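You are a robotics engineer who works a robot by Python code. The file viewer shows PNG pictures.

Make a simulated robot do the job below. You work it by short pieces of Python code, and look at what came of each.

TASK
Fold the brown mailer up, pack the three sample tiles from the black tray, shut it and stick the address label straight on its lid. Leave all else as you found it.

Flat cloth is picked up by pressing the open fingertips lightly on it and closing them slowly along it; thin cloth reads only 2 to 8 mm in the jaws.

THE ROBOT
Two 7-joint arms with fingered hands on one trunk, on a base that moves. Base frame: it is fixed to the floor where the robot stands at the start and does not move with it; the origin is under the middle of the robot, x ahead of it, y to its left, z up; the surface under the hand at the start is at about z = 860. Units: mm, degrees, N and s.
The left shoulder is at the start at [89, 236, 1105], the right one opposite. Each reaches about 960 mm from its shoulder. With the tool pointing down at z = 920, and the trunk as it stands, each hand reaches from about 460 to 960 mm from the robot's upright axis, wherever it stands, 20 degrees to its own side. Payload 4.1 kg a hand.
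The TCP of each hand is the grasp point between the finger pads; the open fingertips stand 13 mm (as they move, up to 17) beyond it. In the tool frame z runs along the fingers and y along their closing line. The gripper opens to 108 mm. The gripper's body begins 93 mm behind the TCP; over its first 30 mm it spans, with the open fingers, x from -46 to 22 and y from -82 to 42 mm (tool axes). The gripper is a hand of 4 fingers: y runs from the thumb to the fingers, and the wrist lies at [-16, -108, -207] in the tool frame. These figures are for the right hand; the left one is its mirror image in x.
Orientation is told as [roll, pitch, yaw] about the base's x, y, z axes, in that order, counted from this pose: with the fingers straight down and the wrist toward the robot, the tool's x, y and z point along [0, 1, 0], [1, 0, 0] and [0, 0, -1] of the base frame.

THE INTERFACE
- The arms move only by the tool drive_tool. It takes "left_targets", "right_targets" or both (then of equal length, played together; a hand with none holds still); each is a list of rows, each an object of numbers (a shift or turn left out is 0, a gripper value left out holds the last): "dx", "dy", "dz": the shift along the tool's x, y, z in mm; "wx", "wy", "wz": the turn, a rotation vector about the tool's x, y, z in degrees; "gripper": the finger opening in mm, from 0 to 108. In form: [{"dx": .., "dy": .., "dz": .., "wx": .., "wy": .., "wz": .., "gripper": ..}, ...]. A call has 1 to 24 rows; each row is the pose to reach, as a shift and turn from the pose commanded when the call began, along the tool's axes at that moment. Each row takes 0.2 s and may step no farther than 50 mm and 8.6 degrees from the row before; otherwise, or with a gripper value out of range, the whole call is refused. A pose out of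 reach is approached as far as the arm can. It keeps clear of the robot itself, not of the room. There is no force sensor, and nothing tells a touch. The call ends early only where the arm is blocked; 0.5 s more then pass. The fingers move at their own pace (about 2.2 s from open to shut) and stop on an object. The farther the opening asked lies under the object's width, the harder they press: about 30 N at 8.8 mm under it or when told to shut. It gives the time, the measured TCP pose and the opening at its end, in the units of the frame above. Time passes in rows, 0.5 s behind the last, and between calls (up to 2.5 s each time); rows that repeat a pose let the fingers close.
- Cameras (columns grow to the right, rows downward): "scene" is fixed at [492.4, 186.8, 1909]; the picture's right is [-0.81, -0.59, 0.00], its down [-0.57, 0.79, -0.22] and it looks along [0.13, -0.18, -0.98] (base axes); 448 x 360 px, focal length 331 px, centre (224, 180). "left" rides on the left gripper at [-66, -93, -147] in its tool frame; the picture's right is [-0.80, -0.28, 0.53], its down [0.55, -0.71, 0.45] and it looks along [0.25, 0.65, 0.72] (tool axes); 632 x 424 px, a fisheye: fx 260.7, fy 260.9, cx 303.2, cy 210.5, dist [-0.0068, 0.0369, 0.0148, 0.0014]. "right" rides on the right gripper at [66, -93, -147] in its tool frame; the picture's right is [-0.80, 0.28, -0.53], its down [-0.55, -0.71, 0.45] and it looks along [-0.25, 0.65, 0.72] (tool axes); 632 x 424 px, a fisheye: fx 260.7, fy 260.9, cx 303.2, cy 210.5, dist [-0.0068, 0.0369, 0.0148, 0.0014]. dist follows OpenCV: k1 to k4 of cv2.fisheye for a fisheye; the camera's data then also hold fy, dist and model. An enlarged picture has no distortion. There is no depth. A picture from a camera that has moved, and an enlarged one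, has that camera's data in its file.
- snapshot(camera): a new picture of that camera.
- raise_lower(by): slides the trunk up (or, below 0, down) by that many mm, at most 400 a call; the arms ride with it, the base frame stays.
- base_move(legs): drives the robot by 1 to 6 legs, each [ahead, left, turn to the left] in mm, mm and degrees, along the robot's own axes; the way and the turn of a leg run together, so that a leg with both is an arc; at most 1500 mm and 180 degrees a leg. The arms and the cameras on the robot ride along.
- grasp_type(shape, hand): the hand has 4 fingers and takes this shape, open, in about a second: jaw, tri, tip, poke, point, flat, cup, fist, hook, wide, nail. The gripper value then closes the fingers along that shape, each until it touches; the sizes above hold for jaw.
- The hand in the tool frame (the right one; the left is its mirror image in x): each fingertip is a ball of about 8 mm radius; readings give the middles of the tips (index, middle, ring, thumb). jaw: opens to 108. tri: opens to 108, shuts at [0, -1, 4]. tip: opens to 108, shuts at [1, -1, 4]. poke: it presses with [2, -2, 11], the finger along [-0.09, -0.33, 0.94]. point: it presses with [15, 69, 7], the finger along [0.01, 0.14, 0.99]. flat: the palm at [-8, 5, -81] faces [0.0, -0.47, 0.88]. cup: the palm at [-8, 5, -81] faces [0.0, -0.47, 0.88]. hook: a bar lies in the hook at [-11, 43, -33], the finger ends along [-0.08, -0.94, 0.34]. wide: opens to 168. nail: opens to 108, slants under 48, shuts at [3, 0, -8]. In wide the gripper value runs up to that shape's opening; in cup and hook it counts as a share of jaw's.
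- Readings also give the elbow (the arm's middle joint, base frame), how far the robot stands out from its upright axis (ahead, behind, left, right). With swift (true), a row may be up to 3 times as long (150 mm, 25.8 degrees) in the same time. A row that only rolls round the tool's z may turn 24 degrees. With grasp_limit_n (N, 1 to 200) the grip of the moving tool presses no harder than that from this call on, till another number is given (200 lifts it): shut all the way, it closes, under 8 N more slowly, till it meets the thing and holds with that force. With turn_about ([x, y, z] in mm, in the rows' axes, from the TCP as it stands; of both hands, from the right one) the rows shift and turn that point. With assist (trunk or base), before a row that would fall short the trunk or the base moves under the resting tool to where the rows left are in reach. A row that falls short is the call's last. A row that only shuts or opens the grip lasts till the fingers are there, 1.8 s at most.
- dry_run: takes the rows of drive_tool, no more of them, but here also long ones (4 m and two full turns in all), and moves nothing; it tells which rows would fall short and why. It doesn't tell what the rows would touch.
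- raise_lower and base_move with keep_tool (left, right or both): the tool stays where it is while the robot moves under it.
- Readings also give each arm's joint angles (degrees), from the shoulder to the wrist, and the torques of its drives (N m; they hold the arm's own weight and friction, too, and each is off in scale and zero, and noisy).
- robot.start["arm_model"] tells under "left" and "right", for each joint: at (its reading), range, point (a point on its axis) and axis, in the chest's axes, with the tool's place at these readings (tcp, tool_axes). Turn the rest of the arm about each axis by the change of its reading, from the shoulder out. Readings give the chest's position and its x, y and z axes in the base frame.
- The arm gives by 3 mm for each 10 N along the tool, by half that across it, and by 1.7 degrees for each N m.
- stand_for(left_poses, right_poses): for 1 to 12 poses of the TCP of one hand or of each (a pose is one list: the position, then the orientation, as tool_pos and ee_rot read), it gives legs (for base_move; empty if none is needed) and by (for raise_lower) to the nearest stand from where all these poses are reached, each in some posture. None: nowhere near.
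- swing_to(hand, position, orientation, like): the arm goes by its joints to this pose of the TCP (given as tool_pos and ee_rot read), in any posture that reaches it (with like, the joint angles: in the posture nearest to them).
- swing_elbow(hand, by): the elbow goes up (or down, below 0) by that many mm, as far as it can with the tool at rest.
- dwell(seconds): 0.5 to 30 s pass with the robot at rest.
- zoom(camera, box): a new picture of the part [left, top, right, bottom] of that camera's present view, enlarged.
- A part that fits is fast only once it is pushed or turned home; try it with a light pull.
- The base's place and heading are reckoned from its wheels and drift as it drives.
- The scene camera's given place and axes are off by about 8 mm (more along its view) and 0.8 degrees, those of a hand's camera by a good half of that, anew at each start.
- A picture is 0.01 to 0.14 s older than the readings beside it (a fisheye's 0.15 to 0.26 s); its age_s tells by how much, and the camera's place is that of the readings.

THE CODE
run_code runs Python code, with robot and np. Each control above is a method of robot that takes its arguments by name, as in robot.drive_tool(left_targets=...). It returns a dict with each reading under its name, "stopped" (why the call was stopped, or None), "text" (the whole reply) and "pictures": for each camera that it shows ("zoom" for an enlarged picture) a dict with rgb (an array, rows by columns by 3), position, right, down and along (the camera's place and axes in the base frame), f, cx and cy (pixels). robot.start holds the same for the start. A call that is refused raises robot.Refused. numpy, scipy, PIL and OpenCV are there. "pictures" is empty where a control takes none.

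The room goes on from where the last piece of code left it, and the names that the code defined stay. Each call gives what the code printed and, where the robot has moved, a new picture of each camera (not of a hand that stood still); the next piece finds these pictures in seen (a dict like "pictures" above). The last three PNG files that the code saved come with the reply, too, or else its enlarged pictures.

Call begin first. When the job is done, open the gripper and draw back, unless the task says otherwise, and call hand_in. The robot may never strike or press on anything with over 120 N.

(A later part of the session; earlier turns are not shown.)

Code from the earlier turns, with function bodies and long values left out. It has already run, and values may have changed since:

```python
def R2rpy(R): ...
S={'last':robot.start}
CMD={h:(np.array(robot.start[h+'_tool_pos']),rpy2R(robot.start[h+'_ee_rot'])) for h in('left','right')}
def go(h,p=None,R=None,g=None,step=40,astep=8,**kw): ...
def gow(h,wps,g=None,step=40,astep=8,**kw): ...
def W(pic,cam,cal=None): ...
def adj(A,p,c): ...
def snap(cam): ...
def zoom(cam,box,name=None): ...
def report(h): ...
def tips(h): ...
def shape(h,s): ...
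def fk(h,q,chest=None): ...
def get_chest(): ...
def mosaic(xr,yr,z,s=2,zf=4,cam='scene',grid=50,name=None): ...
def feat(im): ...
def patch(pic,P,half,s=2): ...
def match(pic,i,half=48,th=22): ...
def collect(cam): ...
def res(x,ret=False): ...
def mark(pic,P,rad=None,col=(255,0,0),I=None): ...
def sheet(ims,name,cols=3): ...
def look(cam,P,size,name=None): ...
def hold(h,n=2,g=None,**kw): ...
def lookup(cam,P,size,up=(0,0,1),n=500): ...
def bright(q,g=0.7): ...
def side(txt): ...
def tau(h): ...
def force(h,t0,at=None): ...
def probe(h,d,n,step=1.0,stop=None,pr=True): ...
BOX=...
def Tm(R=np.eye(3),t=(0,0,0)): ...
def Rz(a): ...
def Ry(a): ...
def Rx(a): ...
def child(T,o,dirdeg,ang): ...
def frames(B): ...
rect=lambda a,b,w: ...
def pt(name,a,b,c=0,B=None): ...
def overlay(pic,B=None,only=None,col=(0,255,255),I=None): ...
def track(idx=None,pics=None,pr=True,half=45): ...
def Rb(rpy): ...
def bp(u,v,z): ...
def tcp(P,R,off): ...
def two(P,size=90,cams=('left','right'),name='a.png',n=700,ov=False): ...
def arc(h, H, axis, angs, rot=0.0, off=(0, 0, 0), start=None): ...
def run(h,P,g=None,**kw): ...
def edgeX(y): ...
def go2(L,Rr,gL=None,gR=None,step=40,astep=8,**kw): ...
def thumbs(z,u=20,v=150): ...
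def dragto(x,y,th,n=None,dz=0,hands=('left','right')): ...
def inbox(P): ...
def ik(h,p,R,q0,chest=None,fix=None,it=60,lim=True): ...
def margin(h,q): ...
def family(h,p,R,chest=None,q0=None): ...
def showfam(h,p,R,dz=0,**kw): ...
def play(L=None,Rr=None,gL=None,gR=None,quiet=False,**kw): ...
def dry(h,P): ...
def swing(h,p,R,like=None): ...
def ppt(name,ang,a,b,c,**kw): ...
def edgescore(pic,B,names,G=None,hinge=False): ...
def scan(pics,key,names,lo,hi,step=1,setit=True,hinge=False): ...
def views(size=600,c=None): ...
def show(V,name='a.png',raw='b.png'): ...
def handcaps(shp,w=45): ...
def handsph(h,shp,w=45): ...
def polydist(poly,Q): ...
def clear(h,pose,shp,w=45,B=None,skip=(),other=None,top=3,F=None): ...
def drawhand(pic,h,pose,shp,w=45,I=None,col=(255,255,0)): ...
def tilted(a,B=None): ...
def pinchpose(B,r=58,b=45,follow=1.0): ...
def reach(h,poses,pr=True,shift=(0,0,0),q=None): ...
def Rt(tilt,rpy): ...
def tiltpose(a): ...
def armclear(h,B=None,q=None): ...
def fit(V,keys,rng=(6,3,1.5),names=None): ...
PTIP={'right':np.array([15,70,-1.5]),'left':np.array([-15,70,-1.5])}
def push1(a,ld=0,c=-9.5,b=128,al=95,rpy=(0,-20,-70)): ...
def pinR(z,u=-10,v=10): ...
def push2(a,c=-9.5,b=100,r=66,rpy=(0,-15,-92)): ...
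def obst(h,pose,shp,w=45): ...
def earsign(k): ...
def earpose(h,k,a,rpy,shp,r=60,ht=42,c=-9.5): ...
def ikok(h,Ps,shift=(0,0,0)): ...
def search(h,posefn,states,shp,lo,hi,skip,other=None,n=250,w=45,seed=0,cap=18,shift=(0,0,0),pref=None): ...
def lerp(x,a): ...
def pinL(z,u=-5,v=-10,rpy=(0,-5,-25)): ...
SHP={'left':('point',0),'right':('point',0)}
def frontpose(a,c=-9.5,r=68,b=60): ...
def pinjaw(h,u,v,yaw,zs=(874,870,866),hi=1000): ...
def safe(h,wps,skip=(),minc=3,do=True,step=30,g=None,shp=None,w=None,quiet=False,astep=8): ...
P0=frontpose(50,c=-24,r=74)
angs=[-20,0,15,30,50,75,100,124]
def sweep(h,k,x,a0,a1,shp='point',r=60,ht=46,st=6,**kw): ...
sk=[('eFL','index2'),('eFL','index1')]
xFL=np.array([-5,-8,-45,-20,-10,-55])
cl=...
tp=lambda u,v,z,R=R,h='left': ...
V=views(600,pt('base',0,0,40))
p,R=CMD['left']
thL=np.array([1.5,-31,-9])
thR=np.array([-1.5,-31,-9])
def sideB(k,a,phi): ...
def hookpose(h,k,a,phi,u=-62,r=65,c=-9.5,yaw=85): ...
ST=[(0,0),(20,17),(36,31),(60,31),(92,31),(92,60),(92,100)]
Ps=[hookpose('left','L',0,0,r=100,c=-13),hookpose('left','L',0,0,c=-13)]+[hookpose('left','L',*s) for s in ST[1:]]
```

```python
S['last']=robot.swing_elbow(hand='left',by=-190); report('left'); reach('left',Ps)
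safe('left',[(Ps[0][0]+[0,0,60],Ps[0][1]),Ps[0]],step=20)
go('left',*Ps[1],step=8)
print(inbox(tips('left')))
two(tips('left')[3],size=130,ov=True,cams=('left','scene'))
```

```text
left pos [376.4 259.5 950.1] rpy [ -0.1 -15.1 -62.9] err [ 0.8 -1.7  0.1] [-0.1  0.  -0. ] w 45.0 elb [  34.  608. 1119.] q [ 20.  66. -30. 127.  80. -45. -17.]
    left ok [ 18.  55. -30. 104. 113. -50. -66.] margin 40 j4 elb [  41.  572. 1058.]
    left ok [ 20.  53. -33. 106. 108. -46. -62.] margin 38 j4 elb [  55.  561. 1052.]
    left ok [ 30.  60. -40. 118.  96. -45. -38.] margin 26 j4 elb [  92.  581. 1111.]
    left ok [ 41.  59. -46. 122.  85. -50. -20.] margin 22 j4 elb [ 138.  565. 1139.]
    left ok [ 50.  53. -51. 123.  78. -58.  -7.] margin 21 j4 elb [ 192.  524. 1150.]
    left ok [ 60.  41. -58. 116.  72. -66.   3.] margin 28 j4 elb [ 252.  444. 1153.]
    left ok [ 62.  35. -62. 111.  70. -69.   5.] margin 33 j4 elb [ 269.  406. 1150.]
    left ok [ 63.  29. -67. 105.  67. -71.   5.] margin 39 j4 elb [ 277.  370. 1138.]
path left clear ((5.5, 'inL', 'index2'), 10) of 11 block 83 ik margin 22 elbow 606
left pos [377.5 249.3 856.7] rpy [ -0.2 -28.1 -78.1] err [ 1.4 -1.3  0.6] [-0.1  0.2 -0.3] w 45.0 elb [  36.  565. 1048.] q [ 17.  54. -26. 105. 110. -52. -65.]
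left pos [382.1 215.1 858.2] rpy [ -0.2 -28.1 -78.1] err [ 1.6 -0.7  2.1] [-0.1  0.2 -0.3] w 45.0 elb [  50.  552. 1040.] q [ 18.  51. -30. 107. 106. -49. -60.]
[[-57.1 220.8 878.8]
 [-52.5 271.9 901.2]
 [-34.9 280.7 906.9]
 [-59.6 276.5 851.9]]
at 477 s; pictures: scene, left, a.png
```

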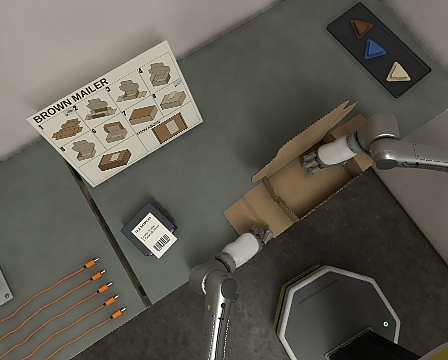

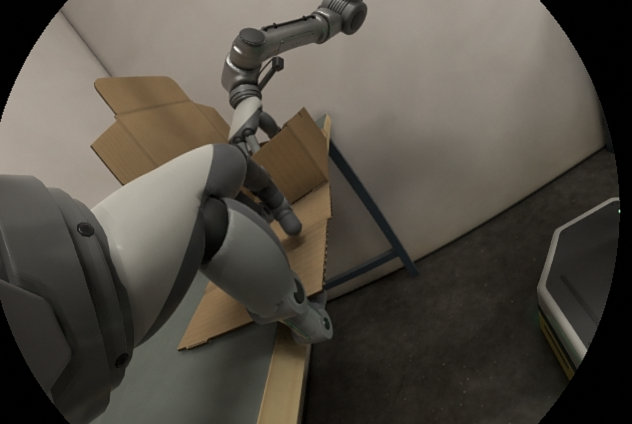

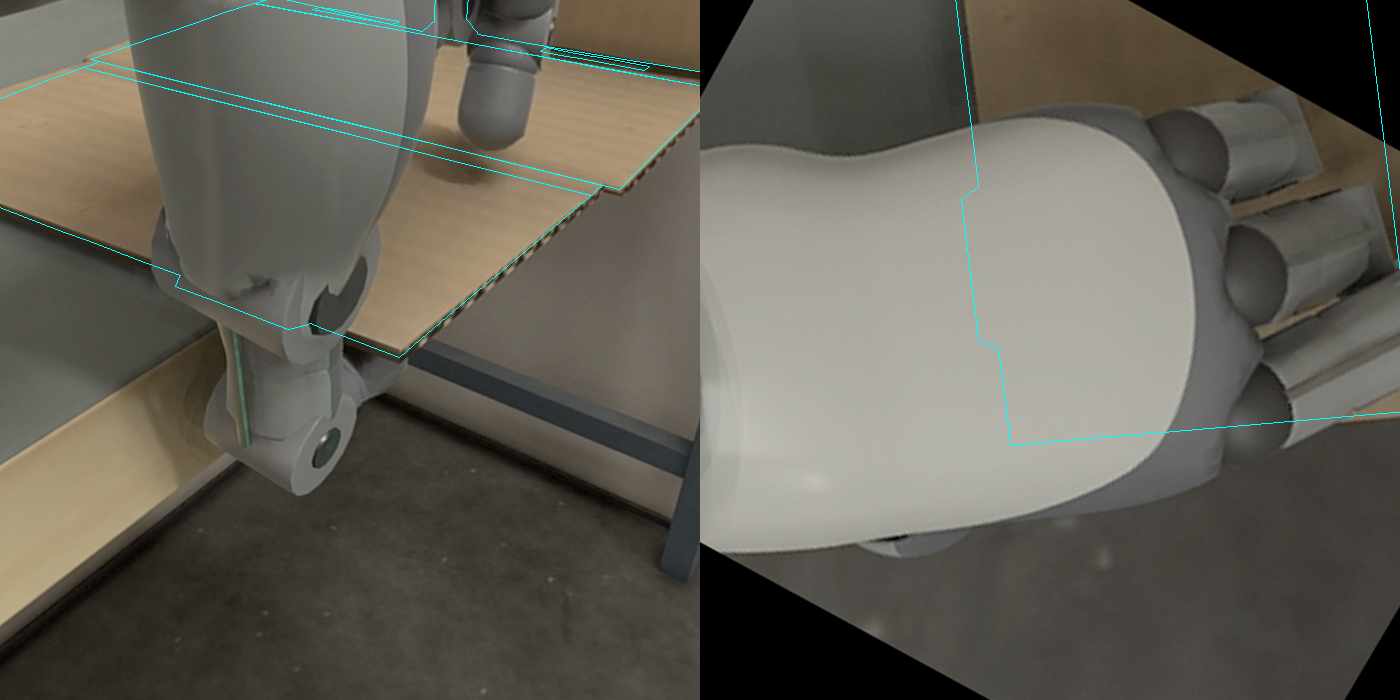

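```python
def hookpath(h,k,a0,a1,st=4,**kw):
    return [hookpose(h,k,a,min(0.8*a,28),u=np.interp(a,[10,50],[-62,-56]),**kw) for a in np.r_[np.arange(a0,a1,st),a1]]
run('left',hookpath('left','L',0,60))
BOX.update(sideB('L',60,28)); V=views(600,pt('base',0,40,60)); fit(V,['sideL','spL','inL'],rng=(10,5,2)); show(V)
```

```text
left pos [400.  118.8 996.8] rpy [  0.   -5.5 -78.1] err [ 1.5 -1.2  1.4] [ 0.1  0.  -0.2] w 45.5 elb [ 184.  513. 1120.] q [ 46.  50. -44. 122.  78. -64.  -9.]
{'sideL': 61.4, 'spL': 14.5, 'inL': 14.0}
at 481 s; pictures: scene, left, a.png, b.png
```

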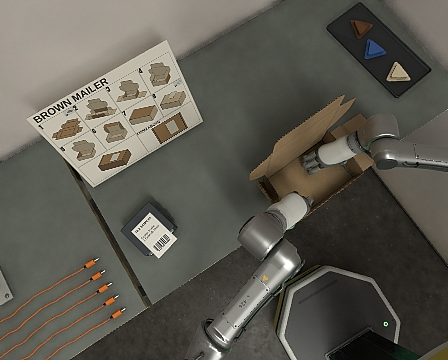

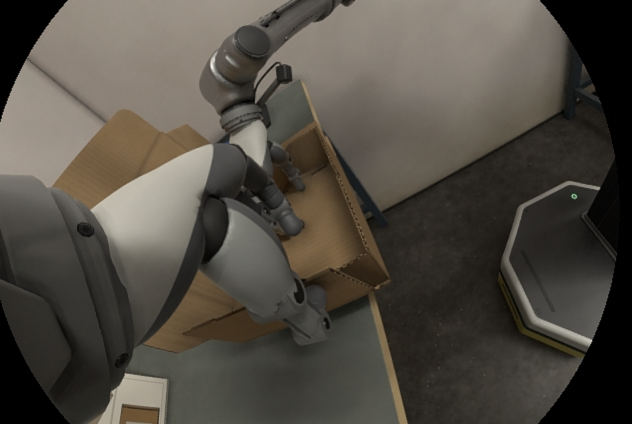

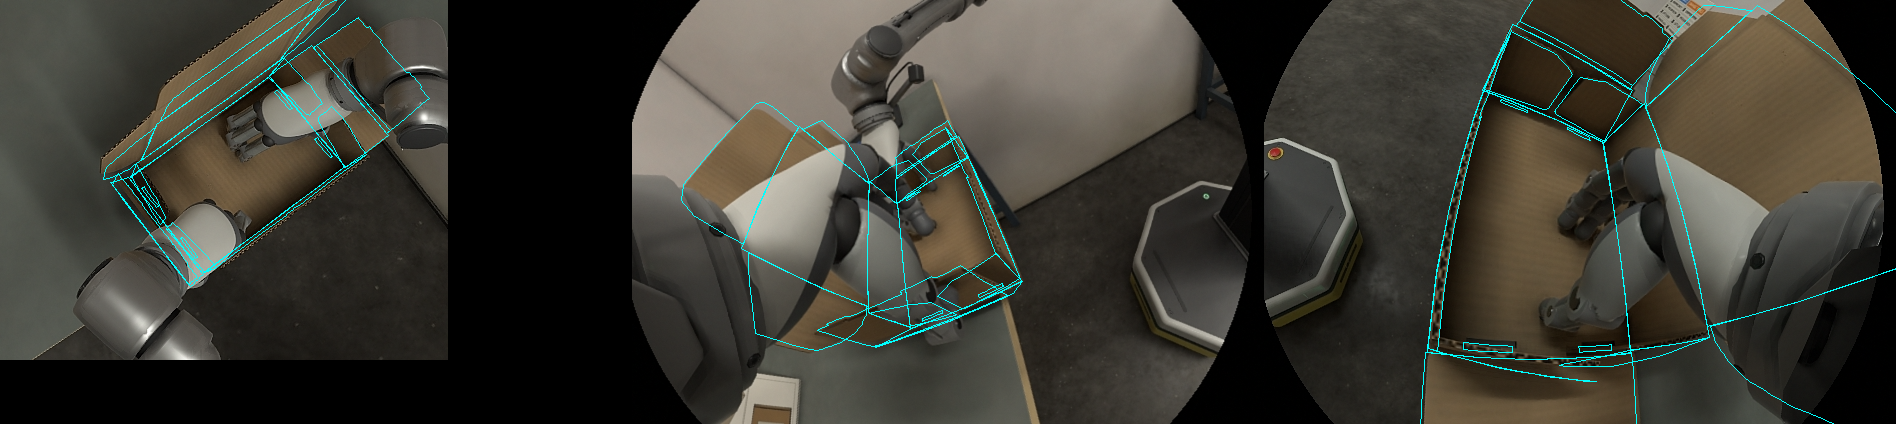

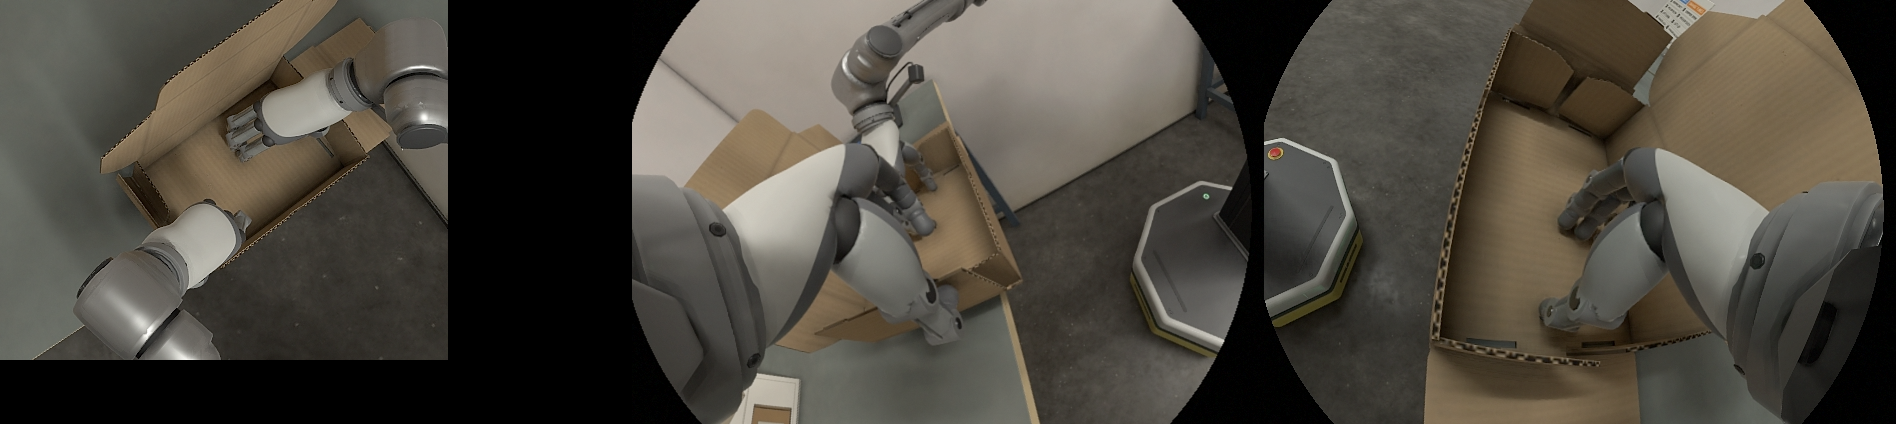

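```python
run('left',hookpath('left','L',64,90))
BOX.update(sideB('L',90,28)); V=views(600,pt('base',0,40,60)); fit(V,['sideL','spL','inL','back','front'],rng=(6,3,1.5))
z1=bright(lookup('scene',pt('base',60,110,100),160,up=(1,0,0),n=600)); z2=bright(lookup('right',pt('base',0,120,80),220,n=600)); z3=bright(lookup('left',pt('base',-60,120,60),160,n=600))
sheet([z1,z2,z3],'b.png'); show(V,raw=None)
```

```text
left pos [ 409.3   44.8 1002.3] rpy [ -0.1   1.3 -78.2] err [ 1.6 -0.2  2.9] [-0.1  0.1 -0.3] w 46.6 elb [ 243.  442. 1129.] q [ 56.  39. -51. 117.  72. -71.   0.]
{'sideL': 90.0, 'spL': 16.2, 'inL': 11.0, 'back': 86.7, 'front': 90.3}
at 483 s; pictures: scene, left, b.png, a.png
```

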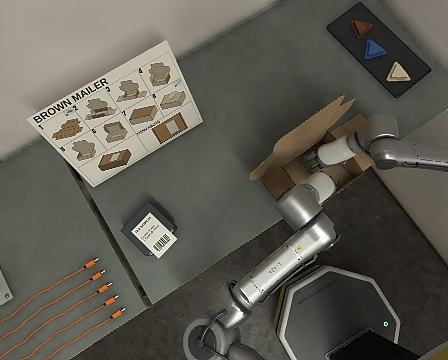

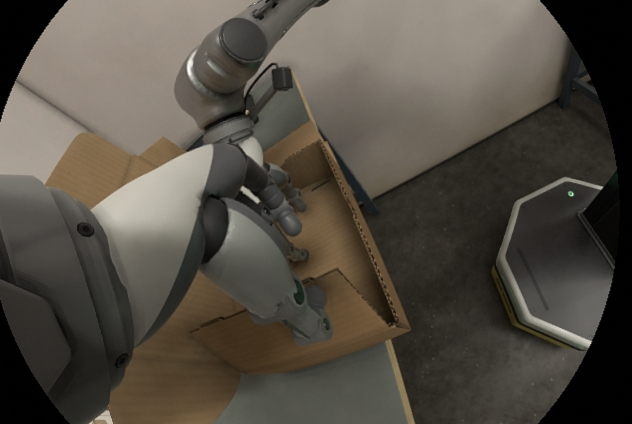

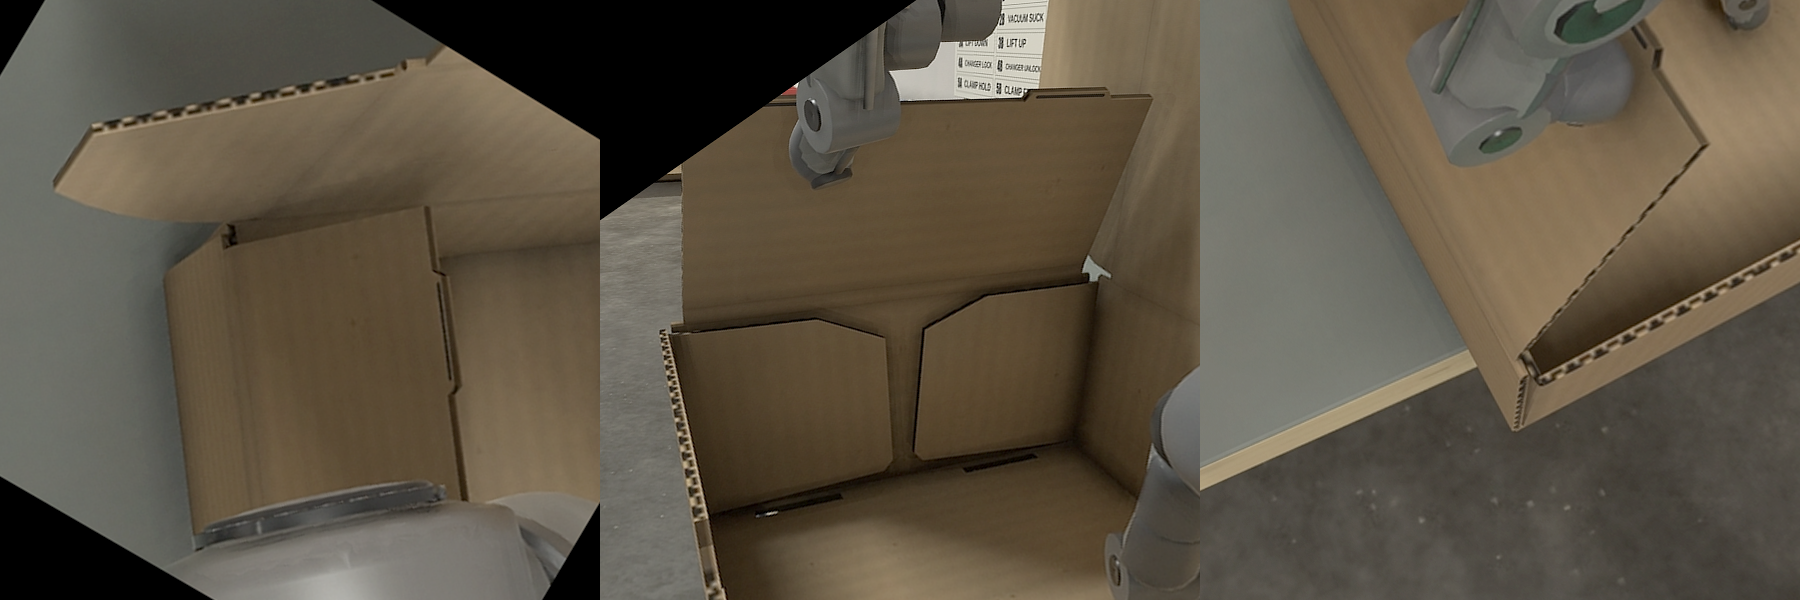

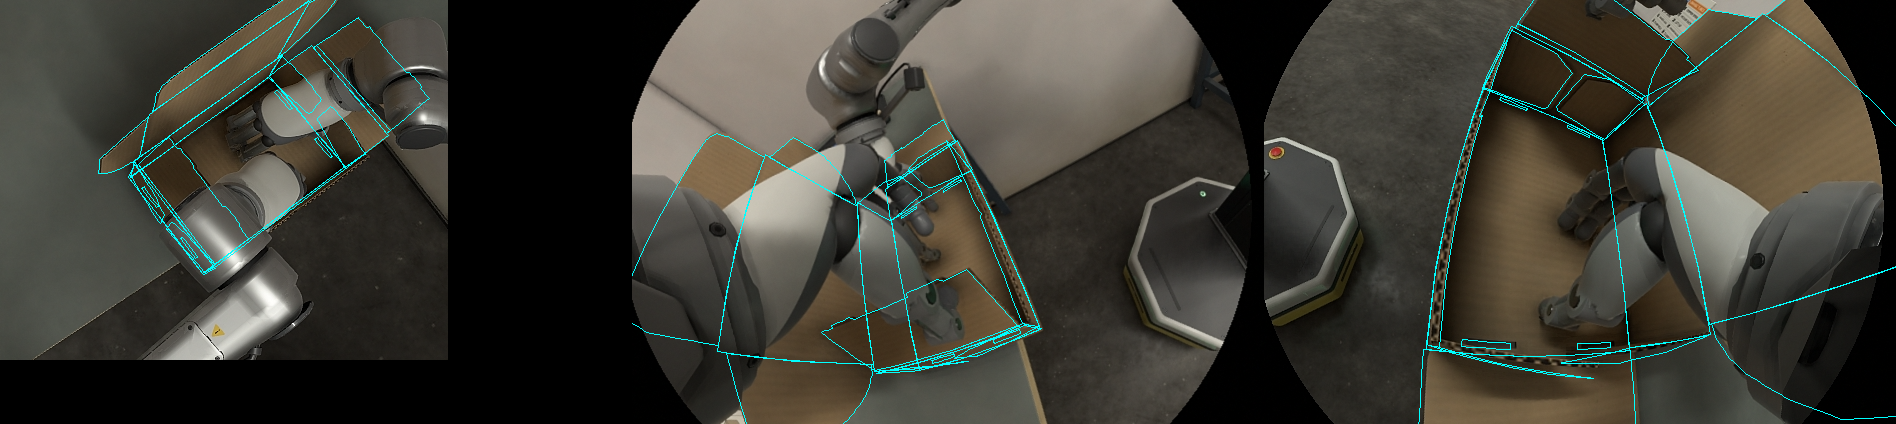

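```python
t0=tau('left')
run('left',[hookpose('left','L',91,ph,u=-54,r=63) for ph in np.arange(33,96,5)]); print(force('left',t0))
BOX.update(sideB('L',91,93)); V=views(600,pt('base',0,40,60)); fit(V,['sideL','spL','inL'],rng=(6,3,1.5))
z1=bright(lookup('scene',pt('base',60,110,78),160,up=(1,0,0),n=600)); z2=bright(lookup('right',pt('base',0,120,60),220,n=600)); z3=bright(lookup('left',pt('base',-70,120,70),100,n=600))
sheet([z1,z2,z3],'b.png'); show(V,raw=None)
```

```text
left pos [414.9  -0.2 937. ] rpy [  0.1  12.9 -78.2] err [-0.1 -2.4  2.3] [-0.  -0.1 -0.3] w 45.2 elb [ 272.  369. 1121.] q [ 60.  28. -61. 105.  66. -75.   2.]
[ 3.  -2.  -1.6]
{'sideL': 90.6, 'spL': 45.8, 'inL': 46.5}
at 488 s; pictures: scene, left, b.png, a.png
```

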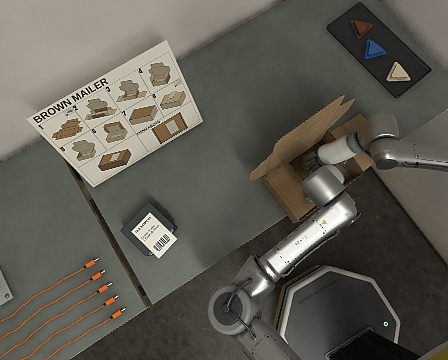

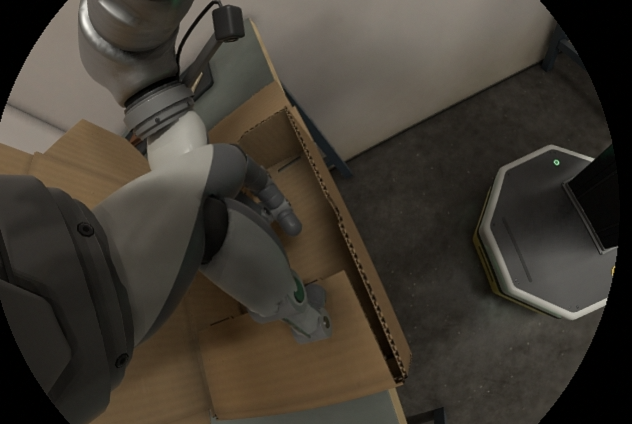

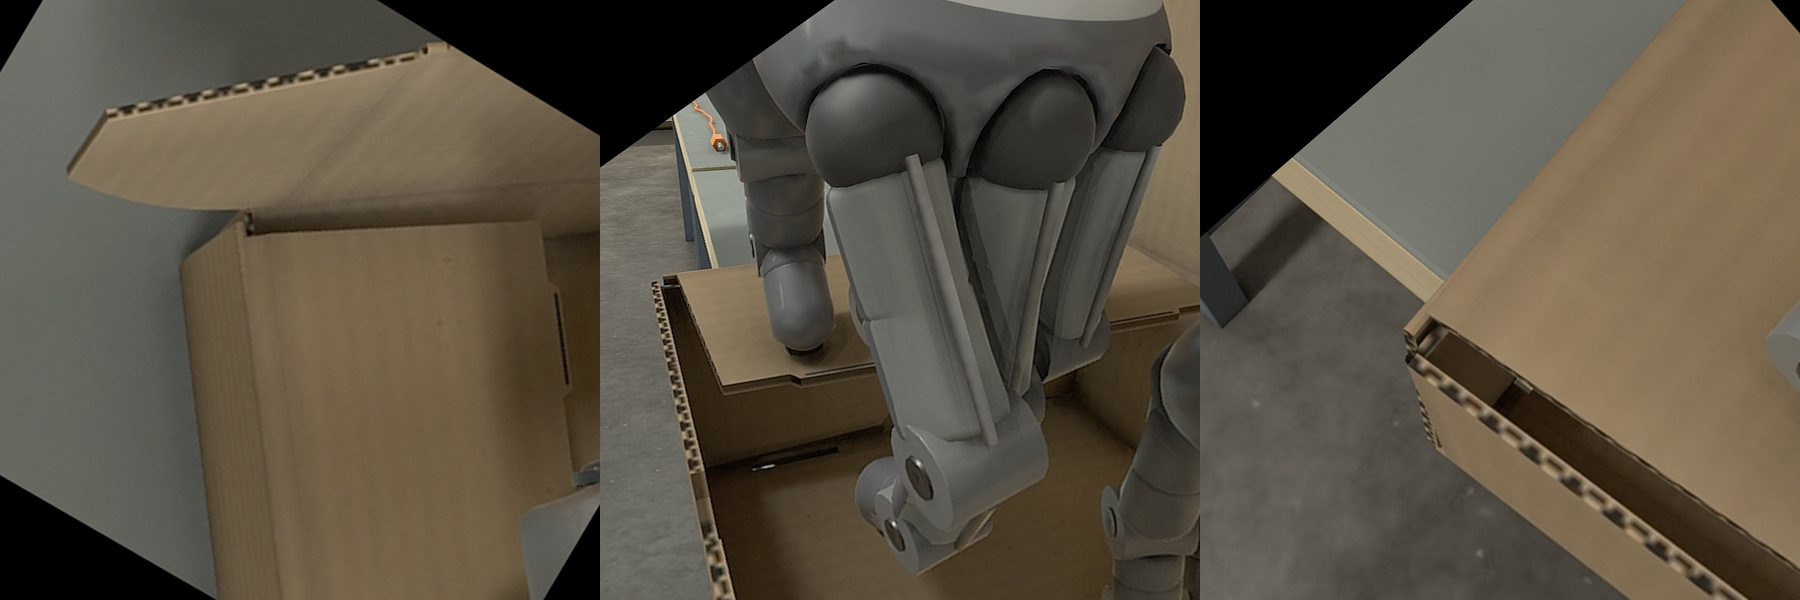

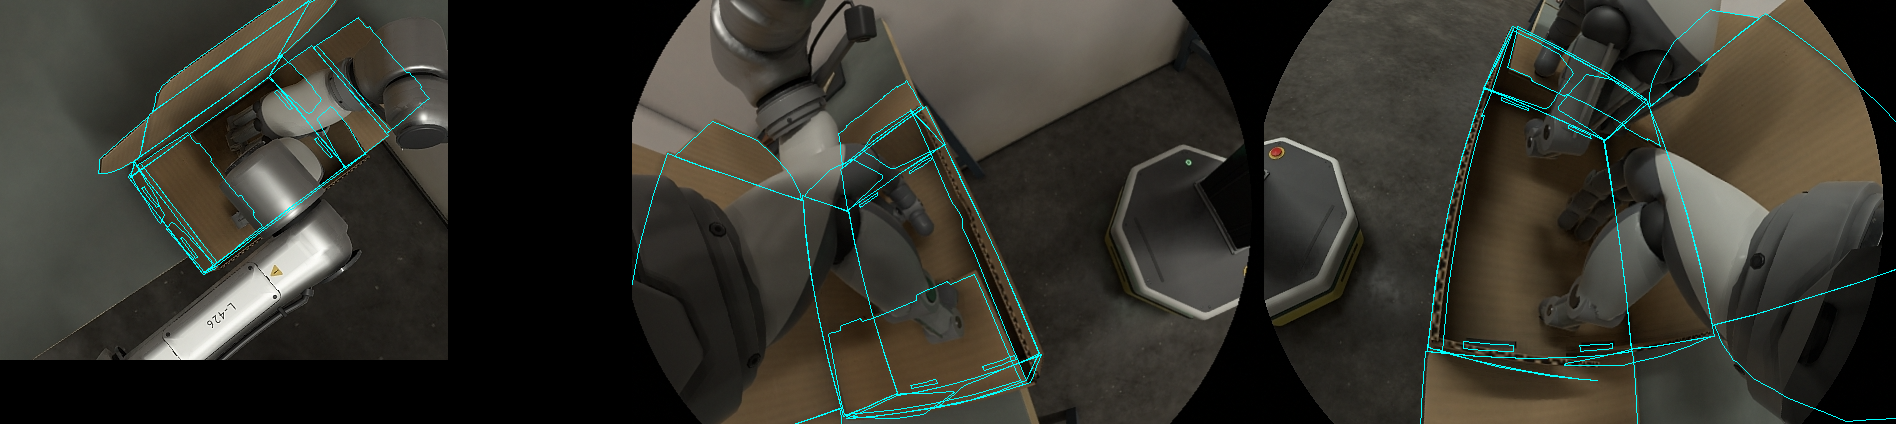

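```python
back=[(91-40*k,93-75*k) for k in np.linspace(0.05,1,20)]
run('left',[hookpose('left','L',a,ph,u=-54,r=63) for a,ph in back]+[hookpose('left','L',51,18,u=-54,r=66,c=-20)])
BOX.update(sideB('L',56,26)); V=views(600,pt('base',0,40,60))
def fitside(V,k,rng=(12,6,3,1.5)):
    a=BOX['side'+k]; ph=BOX['sp'+k]+BOX['in'+k]
    for rr in rng:
        best=max(((sum(edgescore(p,sideB(k,a+da,ph+dp),['side'+k,'in'+k]) for p in V),a+da,ph+dp) for da in np.linspace(-rr,rr,5) for dp in np.linspace(-rr,rr,5)*1.5))
        _,a,ph=best
    BOX.update(sideB(k,float(a),float(ph))); print('side',a,'flap',ph)
fitside(V,'L'); show(V)
```

```text
left pos [395.3 160.  981.7] rpy [ -0.2 -10.5 -78. ] err [ 0.  -1.8  1.4] [-0.1  0.2 -0.2] w 45.4 elb [ 144.  551. 1116.] q [ 39.  55. -40. 122.  84. -58. -18.]
side 51.5 flap 49.625
at 493 s; pictures: scene, left, a.png, b.png
```

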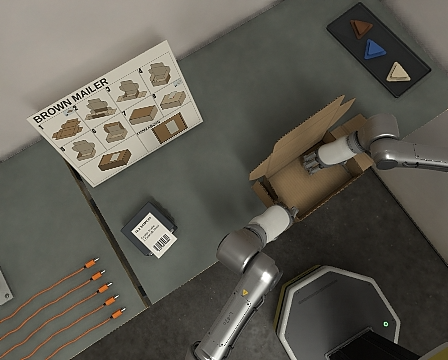

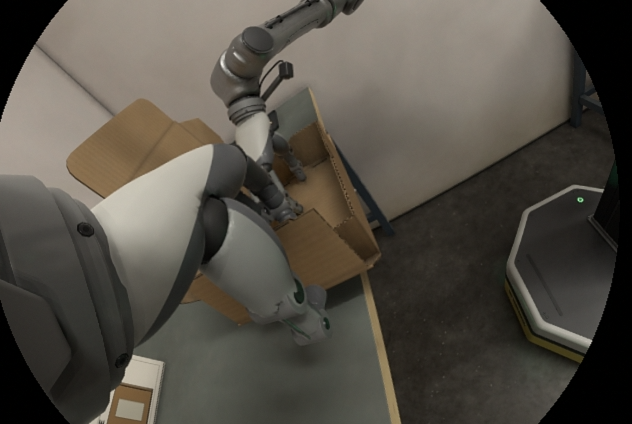

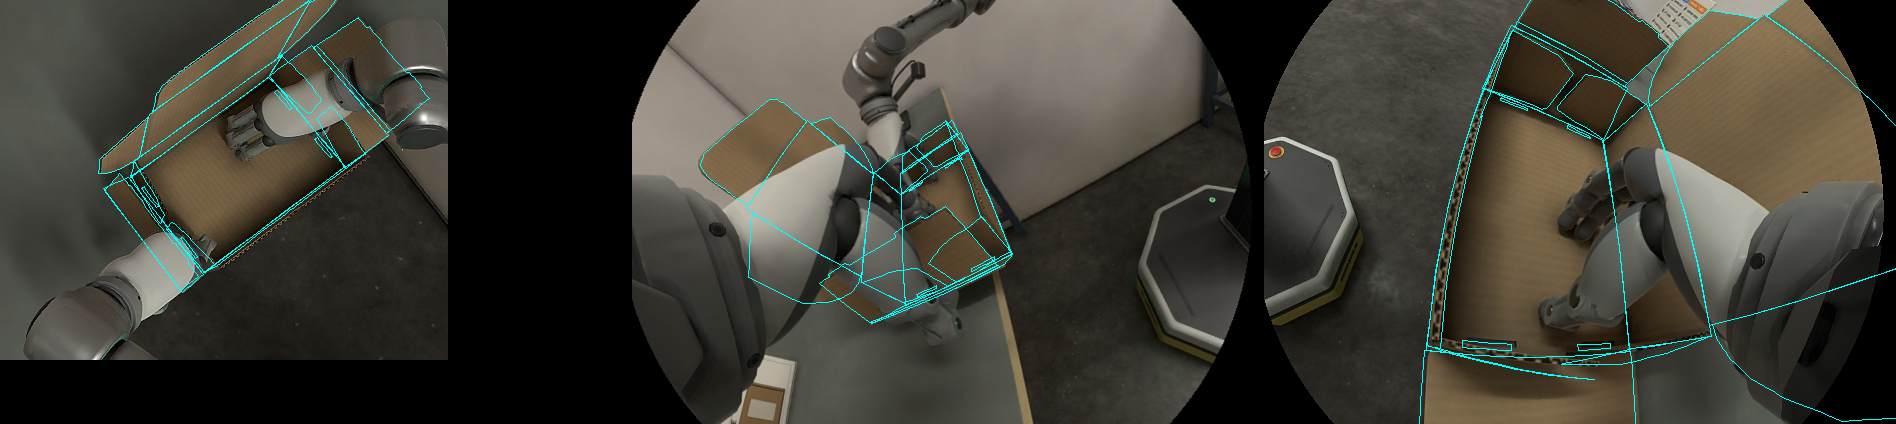

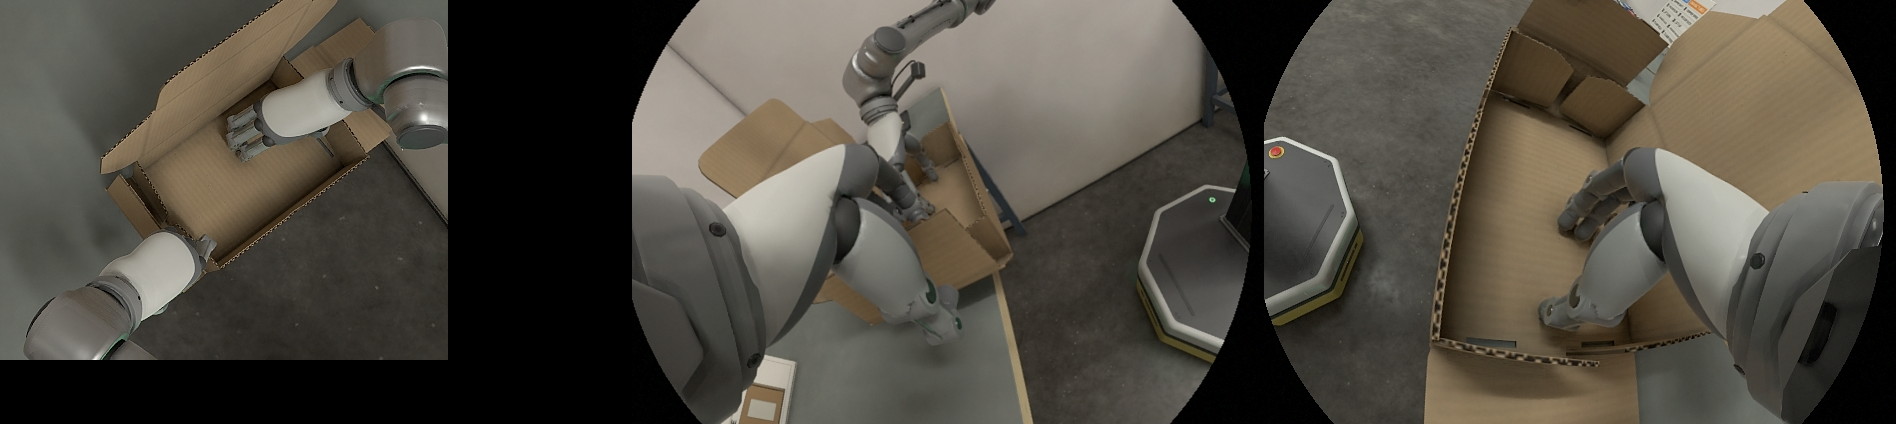

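```python
def rollpose(h,k,a,phi,r,zt=None,c=-9.5,u0=-8,pitch=None,w=None,vt=135.3,yaw=90):
    s=1 if k=='L' else -1
    Pf=inbox(pt('in'+k,r,0,c,sideB(k,a,phi))); pf=np.array([s*Pf[1],Pf[2]])
    if zt is not None:
        d=pf-[vt,zt]; w=np.linalg.norm(d)-15.5; pitch=-np.degrees(np.arctan2(d[1],-d[0]))+np.degrees(1.5/np.linalg.norm(d))
    R=Rb([0,pitch,-s*yaw]); xm=10 if h=='left' else -10
    return (tcp(bp(u0+10,s*pf[0],pf[1]),R,[xm,w/2+7.75,4]),R),w
def rollplan(h,k,a0,ph0):
    out=[]
    for t in np.linspace(0,1,9):
        a=a0+(90.5-a0)*t; ph=ph0+(82-ph0)*t; out.append(((a,ph),)+rollpose(h,k,a,ph,61,pitch=-22-3*t,w=76))
    for ph in np.arange(88,181,6):
        r=np.interp(ph,[90,130,180],[61,60,52]); zt=np.interp(ph,[82,100,120,150,180],[927,921,911,898,890])
        out.append(((90.5,ph),)+rollpose(h,k,90.5,ph,r,zt))
    return out
RP_=rollplan('left','L',51.5,49)
for st,P,w in RP_[::2]+RP_[-1:]: print(np.round(st),'w %.0f pitch %.0f'%(w,R2rpy(Rz(-BOX['th']+90)@P[1])[1]),clear('left',P,'jaw',w,sideB('L',*st),other=(CMD['right'],)+SHP['right'],top=4,skip=[('inL','index2'),('inL','middle2'),('inL','ring2')]))
reach('left',[P for st,P,w in RP_[::4]])
```

```text
[52. 49.] w 76 pitch -22 [(1.8, 'inL', 'middle1'), (52.4, 'spL', 'index2'), (58.7, 'sideL', 'middle2'), (59.4, 'dustL', 'ring2')]
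[61. 57.] w 76 pitch -23 [(6.1, 'inL', 'index1'), (52.4, 'spL', 'index2'), (54.6, 'eFL', 'index2'), (55.4, 'eBL', 'ring2')]
[71. 66.] w 76 pitch -24 [(9.8, 'inL', 'index1'), (39.3, 'spL', 'thumb2'), (40.1, 'sideL', 'thumb2'), (50.6, 'eFL', 'index2')]
[81. 74.] w 76 pitch -24 [(12.4, 'inL', 'index1'), (20.9, 'sideL', 'thumb2'), (20.9, 'spL', 'thumb2'), (32.0, 'eBL', 'thumb2')]
[90. 82.] w 76 pitch -25 [(6.6, 'eFL', 'thumb2'), (7.9, 'eBL', 'thumb2'), (10.3, 'sideL', 'thumb2'), (13.6, 'inL', 'index1')]
[90. 94.] w 65 pitch -18 [(-2.1, 'eFL', 'thumb2'), (1.4, 'sideL', 'thumb2'), (3.7, 'eBL', 'thumb2'), (8.4, 'spL', 'thumb2')]
[ 90. 106.] w 63 pitch -13 [(-2.9, 'eFL', 'thumb2'), (1.1, 'sideL', 'thumb2'), (3.5, 'eBL', 'thumb2'), (9.7, 'spL', 'thumb1')]
[ 90. 118.] w 59 pitch -8 [(-3.0, 'eFL', 'thumb2'), (0.9, 'sideL', 'thumb2'), (3.4, 'eBL', 'thumb2'), (10.2, 'spL', 'thumb1')]
[ 90. 130.] w 52 pitch -3 [(-3.2, 'eFL', 'thumb2'), (0.7, 'sideL', 'thumb2'), (3.6, 'eBL', 'thumb2'), (10.2, 'spL', 'thumb1')]
[ 90. 142.] w 44 pitch 0 [(-3.1, 'eFL', 'thumb2'), (0.6, 'sideL', 'thumb2'), (3.9, 'eBL', 'thumb2'), (11.5, 'spL', 'thumb1')]
[ 90. 154.] w 34 pitch 3 [(-3.0, 'eFL', 'thumb2'), (0.6, 'sideL', 'thumb2'), (4.4, 'eBL', 'thumb2'), (12.5, 'spL', 'thumb1')]
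[ 90. 166.] w 23 pitch 6 [(-2.9, 'eFL', 'thumb2'), (0.7, 'sideL', 'thumb2'), (5.0, 'eBL', 'thumb2'), (12.1, 'spL', 'thumb0')]
[ 90. 178.] w 12 pitch 6 [(-2.6, 'eFL', 'thumb2'), (0.8, 'sideL', 'thumb2'), (5.6, 'eBL', 'thumb2'), (9.0, 'inL', 'thumb2')]
[ 90. 178.] w 12 pitch 6 [(-2.6, 'eFL', 'thumb2'), (0.8, 'sideL', 'thumb2'), (5.6, 'eBL', 'thumb2'), (9.0, 'inL', 'thumb2')]
    left ok [ 37.  55. -33. 107. 107. -57. -46.] margin 37 j4 elb [ 136.  553. 1111.]
    left ok [ 40.  49. -38. 107. 101. -53. -41.] margin 37 j4 elb [ 163.  522. 1097.]
    left ok [ 41.  43. -42. 104.  96. -49. -40.] margin 40 j4 elb [ 177.  488. 1073.]
    left ok [ 47.  42. -50. 104.  85. -53. -28.] margin 40 j4 elb [ 206.  474. 1098.]
    left ok [ 51.  41. -55. 103.  80. -58. -22.] margin 41 j4 elb [ 224.  459. 1110.]
    left ok [ 53.  40. -58. 102.  77. -62. -20.] margin 42 j4 elb [ 232.  451. 1116.]
    left ok [ 54.  40. -60. 102.  76. -64. -19.] margin 42 j4 elb [ 234.  451. 1119.]
at 493 s; pictures: none, as the robot has not moved
```

```python
p,R=CMD['left']; safe('left',[(p+[0,0,50],R),(p+[0,70,50],R)],quiet=True,minc=0)
shape('left','jaw'); hold('left',2,76,quiet=True); SHP['left']=('jaw',76)
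P0,_=rollpose('left','L',51.5,49,61,c=-28,pitch=-22,w=76)
safe('left',[(P0[0]+[0,10,20],P0[1]),P0],step=20)
def quant(ws,w0):
    out=[]; cur=w0
    for w in ws:
        if abs(w-cur)>=3.5: cur=w
        out.append(float(cur))
    return out
ws=quant([w for _,_,w in RP_],76); print(np.round(ws))
go('left',*RP_[0][1],step=7,quiet=True)
run('left',[P for _,P,_ in RP_[1:15]],ws[1:15],grasp_limit_n=25); print(RP_[14][0])
BOX.update(sideB('L',*RP_[14][0])); V=views(600,pt('base',0,40,60)); fitside(V,'L',(6,3,1.5))
def closeups(k='L',name='b.png'):
    s=1 if k=='L' else -1; o,m=('right','left') if k=='L' else ('left','right')
    sheet([bright(lookup('scene',pt('base',30,s*110,60),200,up=(1,0,0),n=600)),bright(lookup(o,pt('base',0,s*115,35),200,n=600)),bright(lookup(m,pt('base',-45,s*120,50),130,n=600))],name)
closeups(); show(V,raw=None)
```

```text
path left clear ((-3.4, 'inL', 'index2'), 1) of 12 block 167 ik margin 20 elbow 589
Traceback (most recent call last):
  File "code82", line 2, in <module>
    p,R=CMD['left']; safe('left',[(p+[0,0,50],R),(p+[0,70,50],R)],quiet=True,minc=0)
                     ~~~~^^^^^^^^^^^^^^^^^^^^^^^^^^^^^^^^^^^^^^^^^^^^^^^^^^^^^^^^^^^
  File "code67", line 8, in safe
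    if c[0][0]<minc or o<10: raise RuntimeError('not clear')
                             ^^^^^^^^^^^^^^^^^^^^^^^^^^^^^^^
RuntimeError: not clear
at 493 s; pictures: none, as the robot has not moved
```

```python
p,R=CMD['left']; Vb=Rz(BOX['th'])@[0,1,0]
gow('left',[(p-Vb*18+[0,0,3],R),(p-Vb*18+[0,0,50],R),(p+Vb*70+[0,0,55],R)],step=12)
shape('left','jaw'); hold('left',2,76,quiet=True); SHP['left']=('jaw',76)
V=views(600,pt('base',0,40,60)); fitside(V,'L',(8,4,2)); show(V,raw=None)
```

```text
left pos [ 388.   229.9 1036.1] rpy [ -0.2 -10.5 -78. ] err [ 1.3 -1.3  0.8] [-0.1  0.2 -0.2] w 45.4 elb [ 111.  593. 1169.] q [ 38.  65. -32. 123.  98. -60. -25.]
left jaw [[-8.1, 59.3, 4.1], [10.3, 53.7, 3.8], [28.8, 56.1, 1.0], [7.2, -60.6, 2.6]] 100.2
side 56.5 flap 48.125
at 500 s; pictures: scene, right, left, a.png
```

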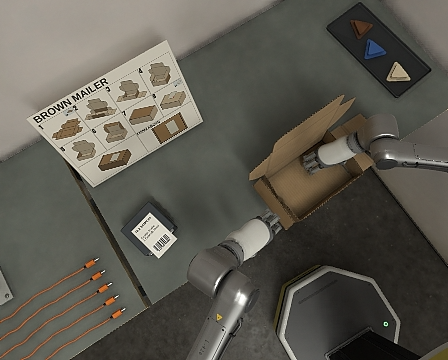

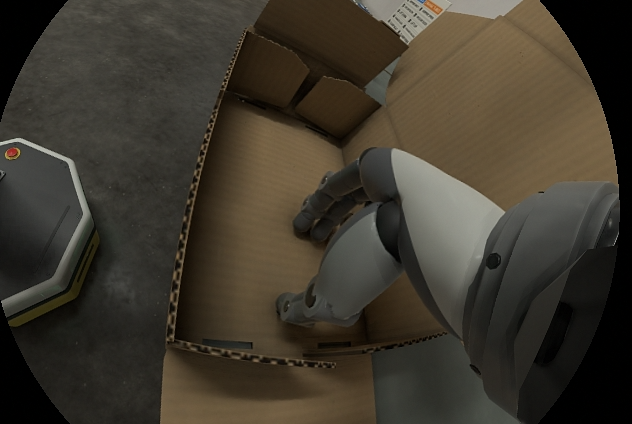

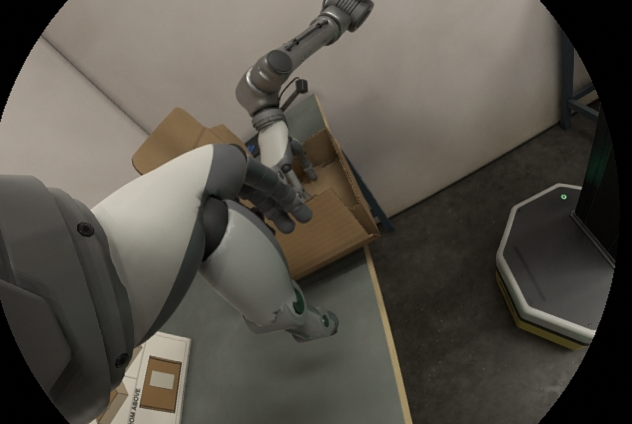

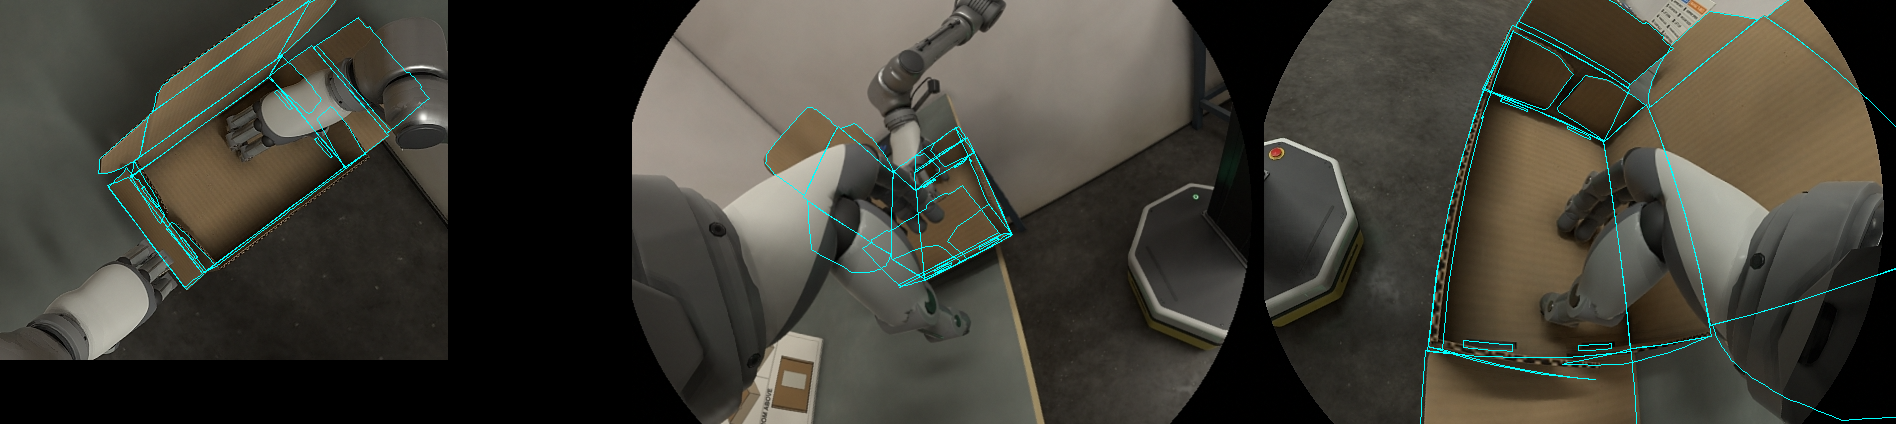

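```python
RP_=rollplan('left','L',56.5,48)
P0,_=rollpose('left','L',56.5,48,61,c=-26,pitch=-22,w=76)
safe('left',[(P0[0]+[0,10,20],P0[1]),P0],step=20)
def quant(ws,w0):
    out=[]; cur=w0
    for w in ws:
        if abs(w-cur)>=3.5: cur=w
        out.append(float(cur))
    return out
ws=quant([w for _,_,w in RP_],76); print(np.round(ws))
go('left',*RP_[0][1],step=7,quiet=True)
run('left',[P for _,P,_ in RP_[1:15]],ws[1:15],grasp_limit_n=25); print(RP_[14][0])
BOX.update(sideB('L',*RP_[14][0])); V=views(600,pt('base',0,40,60)); fitside(V,'L',(6,3,1.5))
def closeups(k='L',name='b.png'):
    s=1 if k=='L' else -1; o,m=('right','left') if k=='L' else ('left','right')
    sheet([bright(lookup('scene',pt('base',30,s*110,60),200,up=(1,0,0),n=600)),bright(lookup(o,pt('base',0,s*115,35),200,n=600)),bright(lookup(m,pt('base',-45,s*120,50),130,n=600))],name)
closeups(); show(V,raw=None)
```

```text
path left clear ((16.9, 'inL', 'index2'), 8) of 9 block 141 ik margin 26 elbow 584
left pos [437.  200.5 988.2] rpy [ -0.2 -22.  -83.1] err [ 1.7 -1.9  1.7] [-0.   0.2 -0.3] w 75.4 elb [ 134.  550. 1112.] q [ 36.  54. -30. 107. 106. -59. -46.]
[76. 76. 76. 76. 76. 76. 76. 76. 76. 66. 66. 66. 66. 61. 61. 56. 56. 48. 44. 39. 34. 28. 23. 17. 12.]
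left pos [451.1  75.3 925.8] rpy [ -0.1  -8.3 -83.1] err [ 0.4 -3.2  3.2] [-0.2  0.1 -0.2] w 62.1 elb [ 211.  460. 1091.] q [ 48.  40. -50. 104.  81. -58. -25.]
(90.5, np.int64(118))
side 93.5 flap 109.0
at 507 s; pictures: scene, left, b.png, a.png
```

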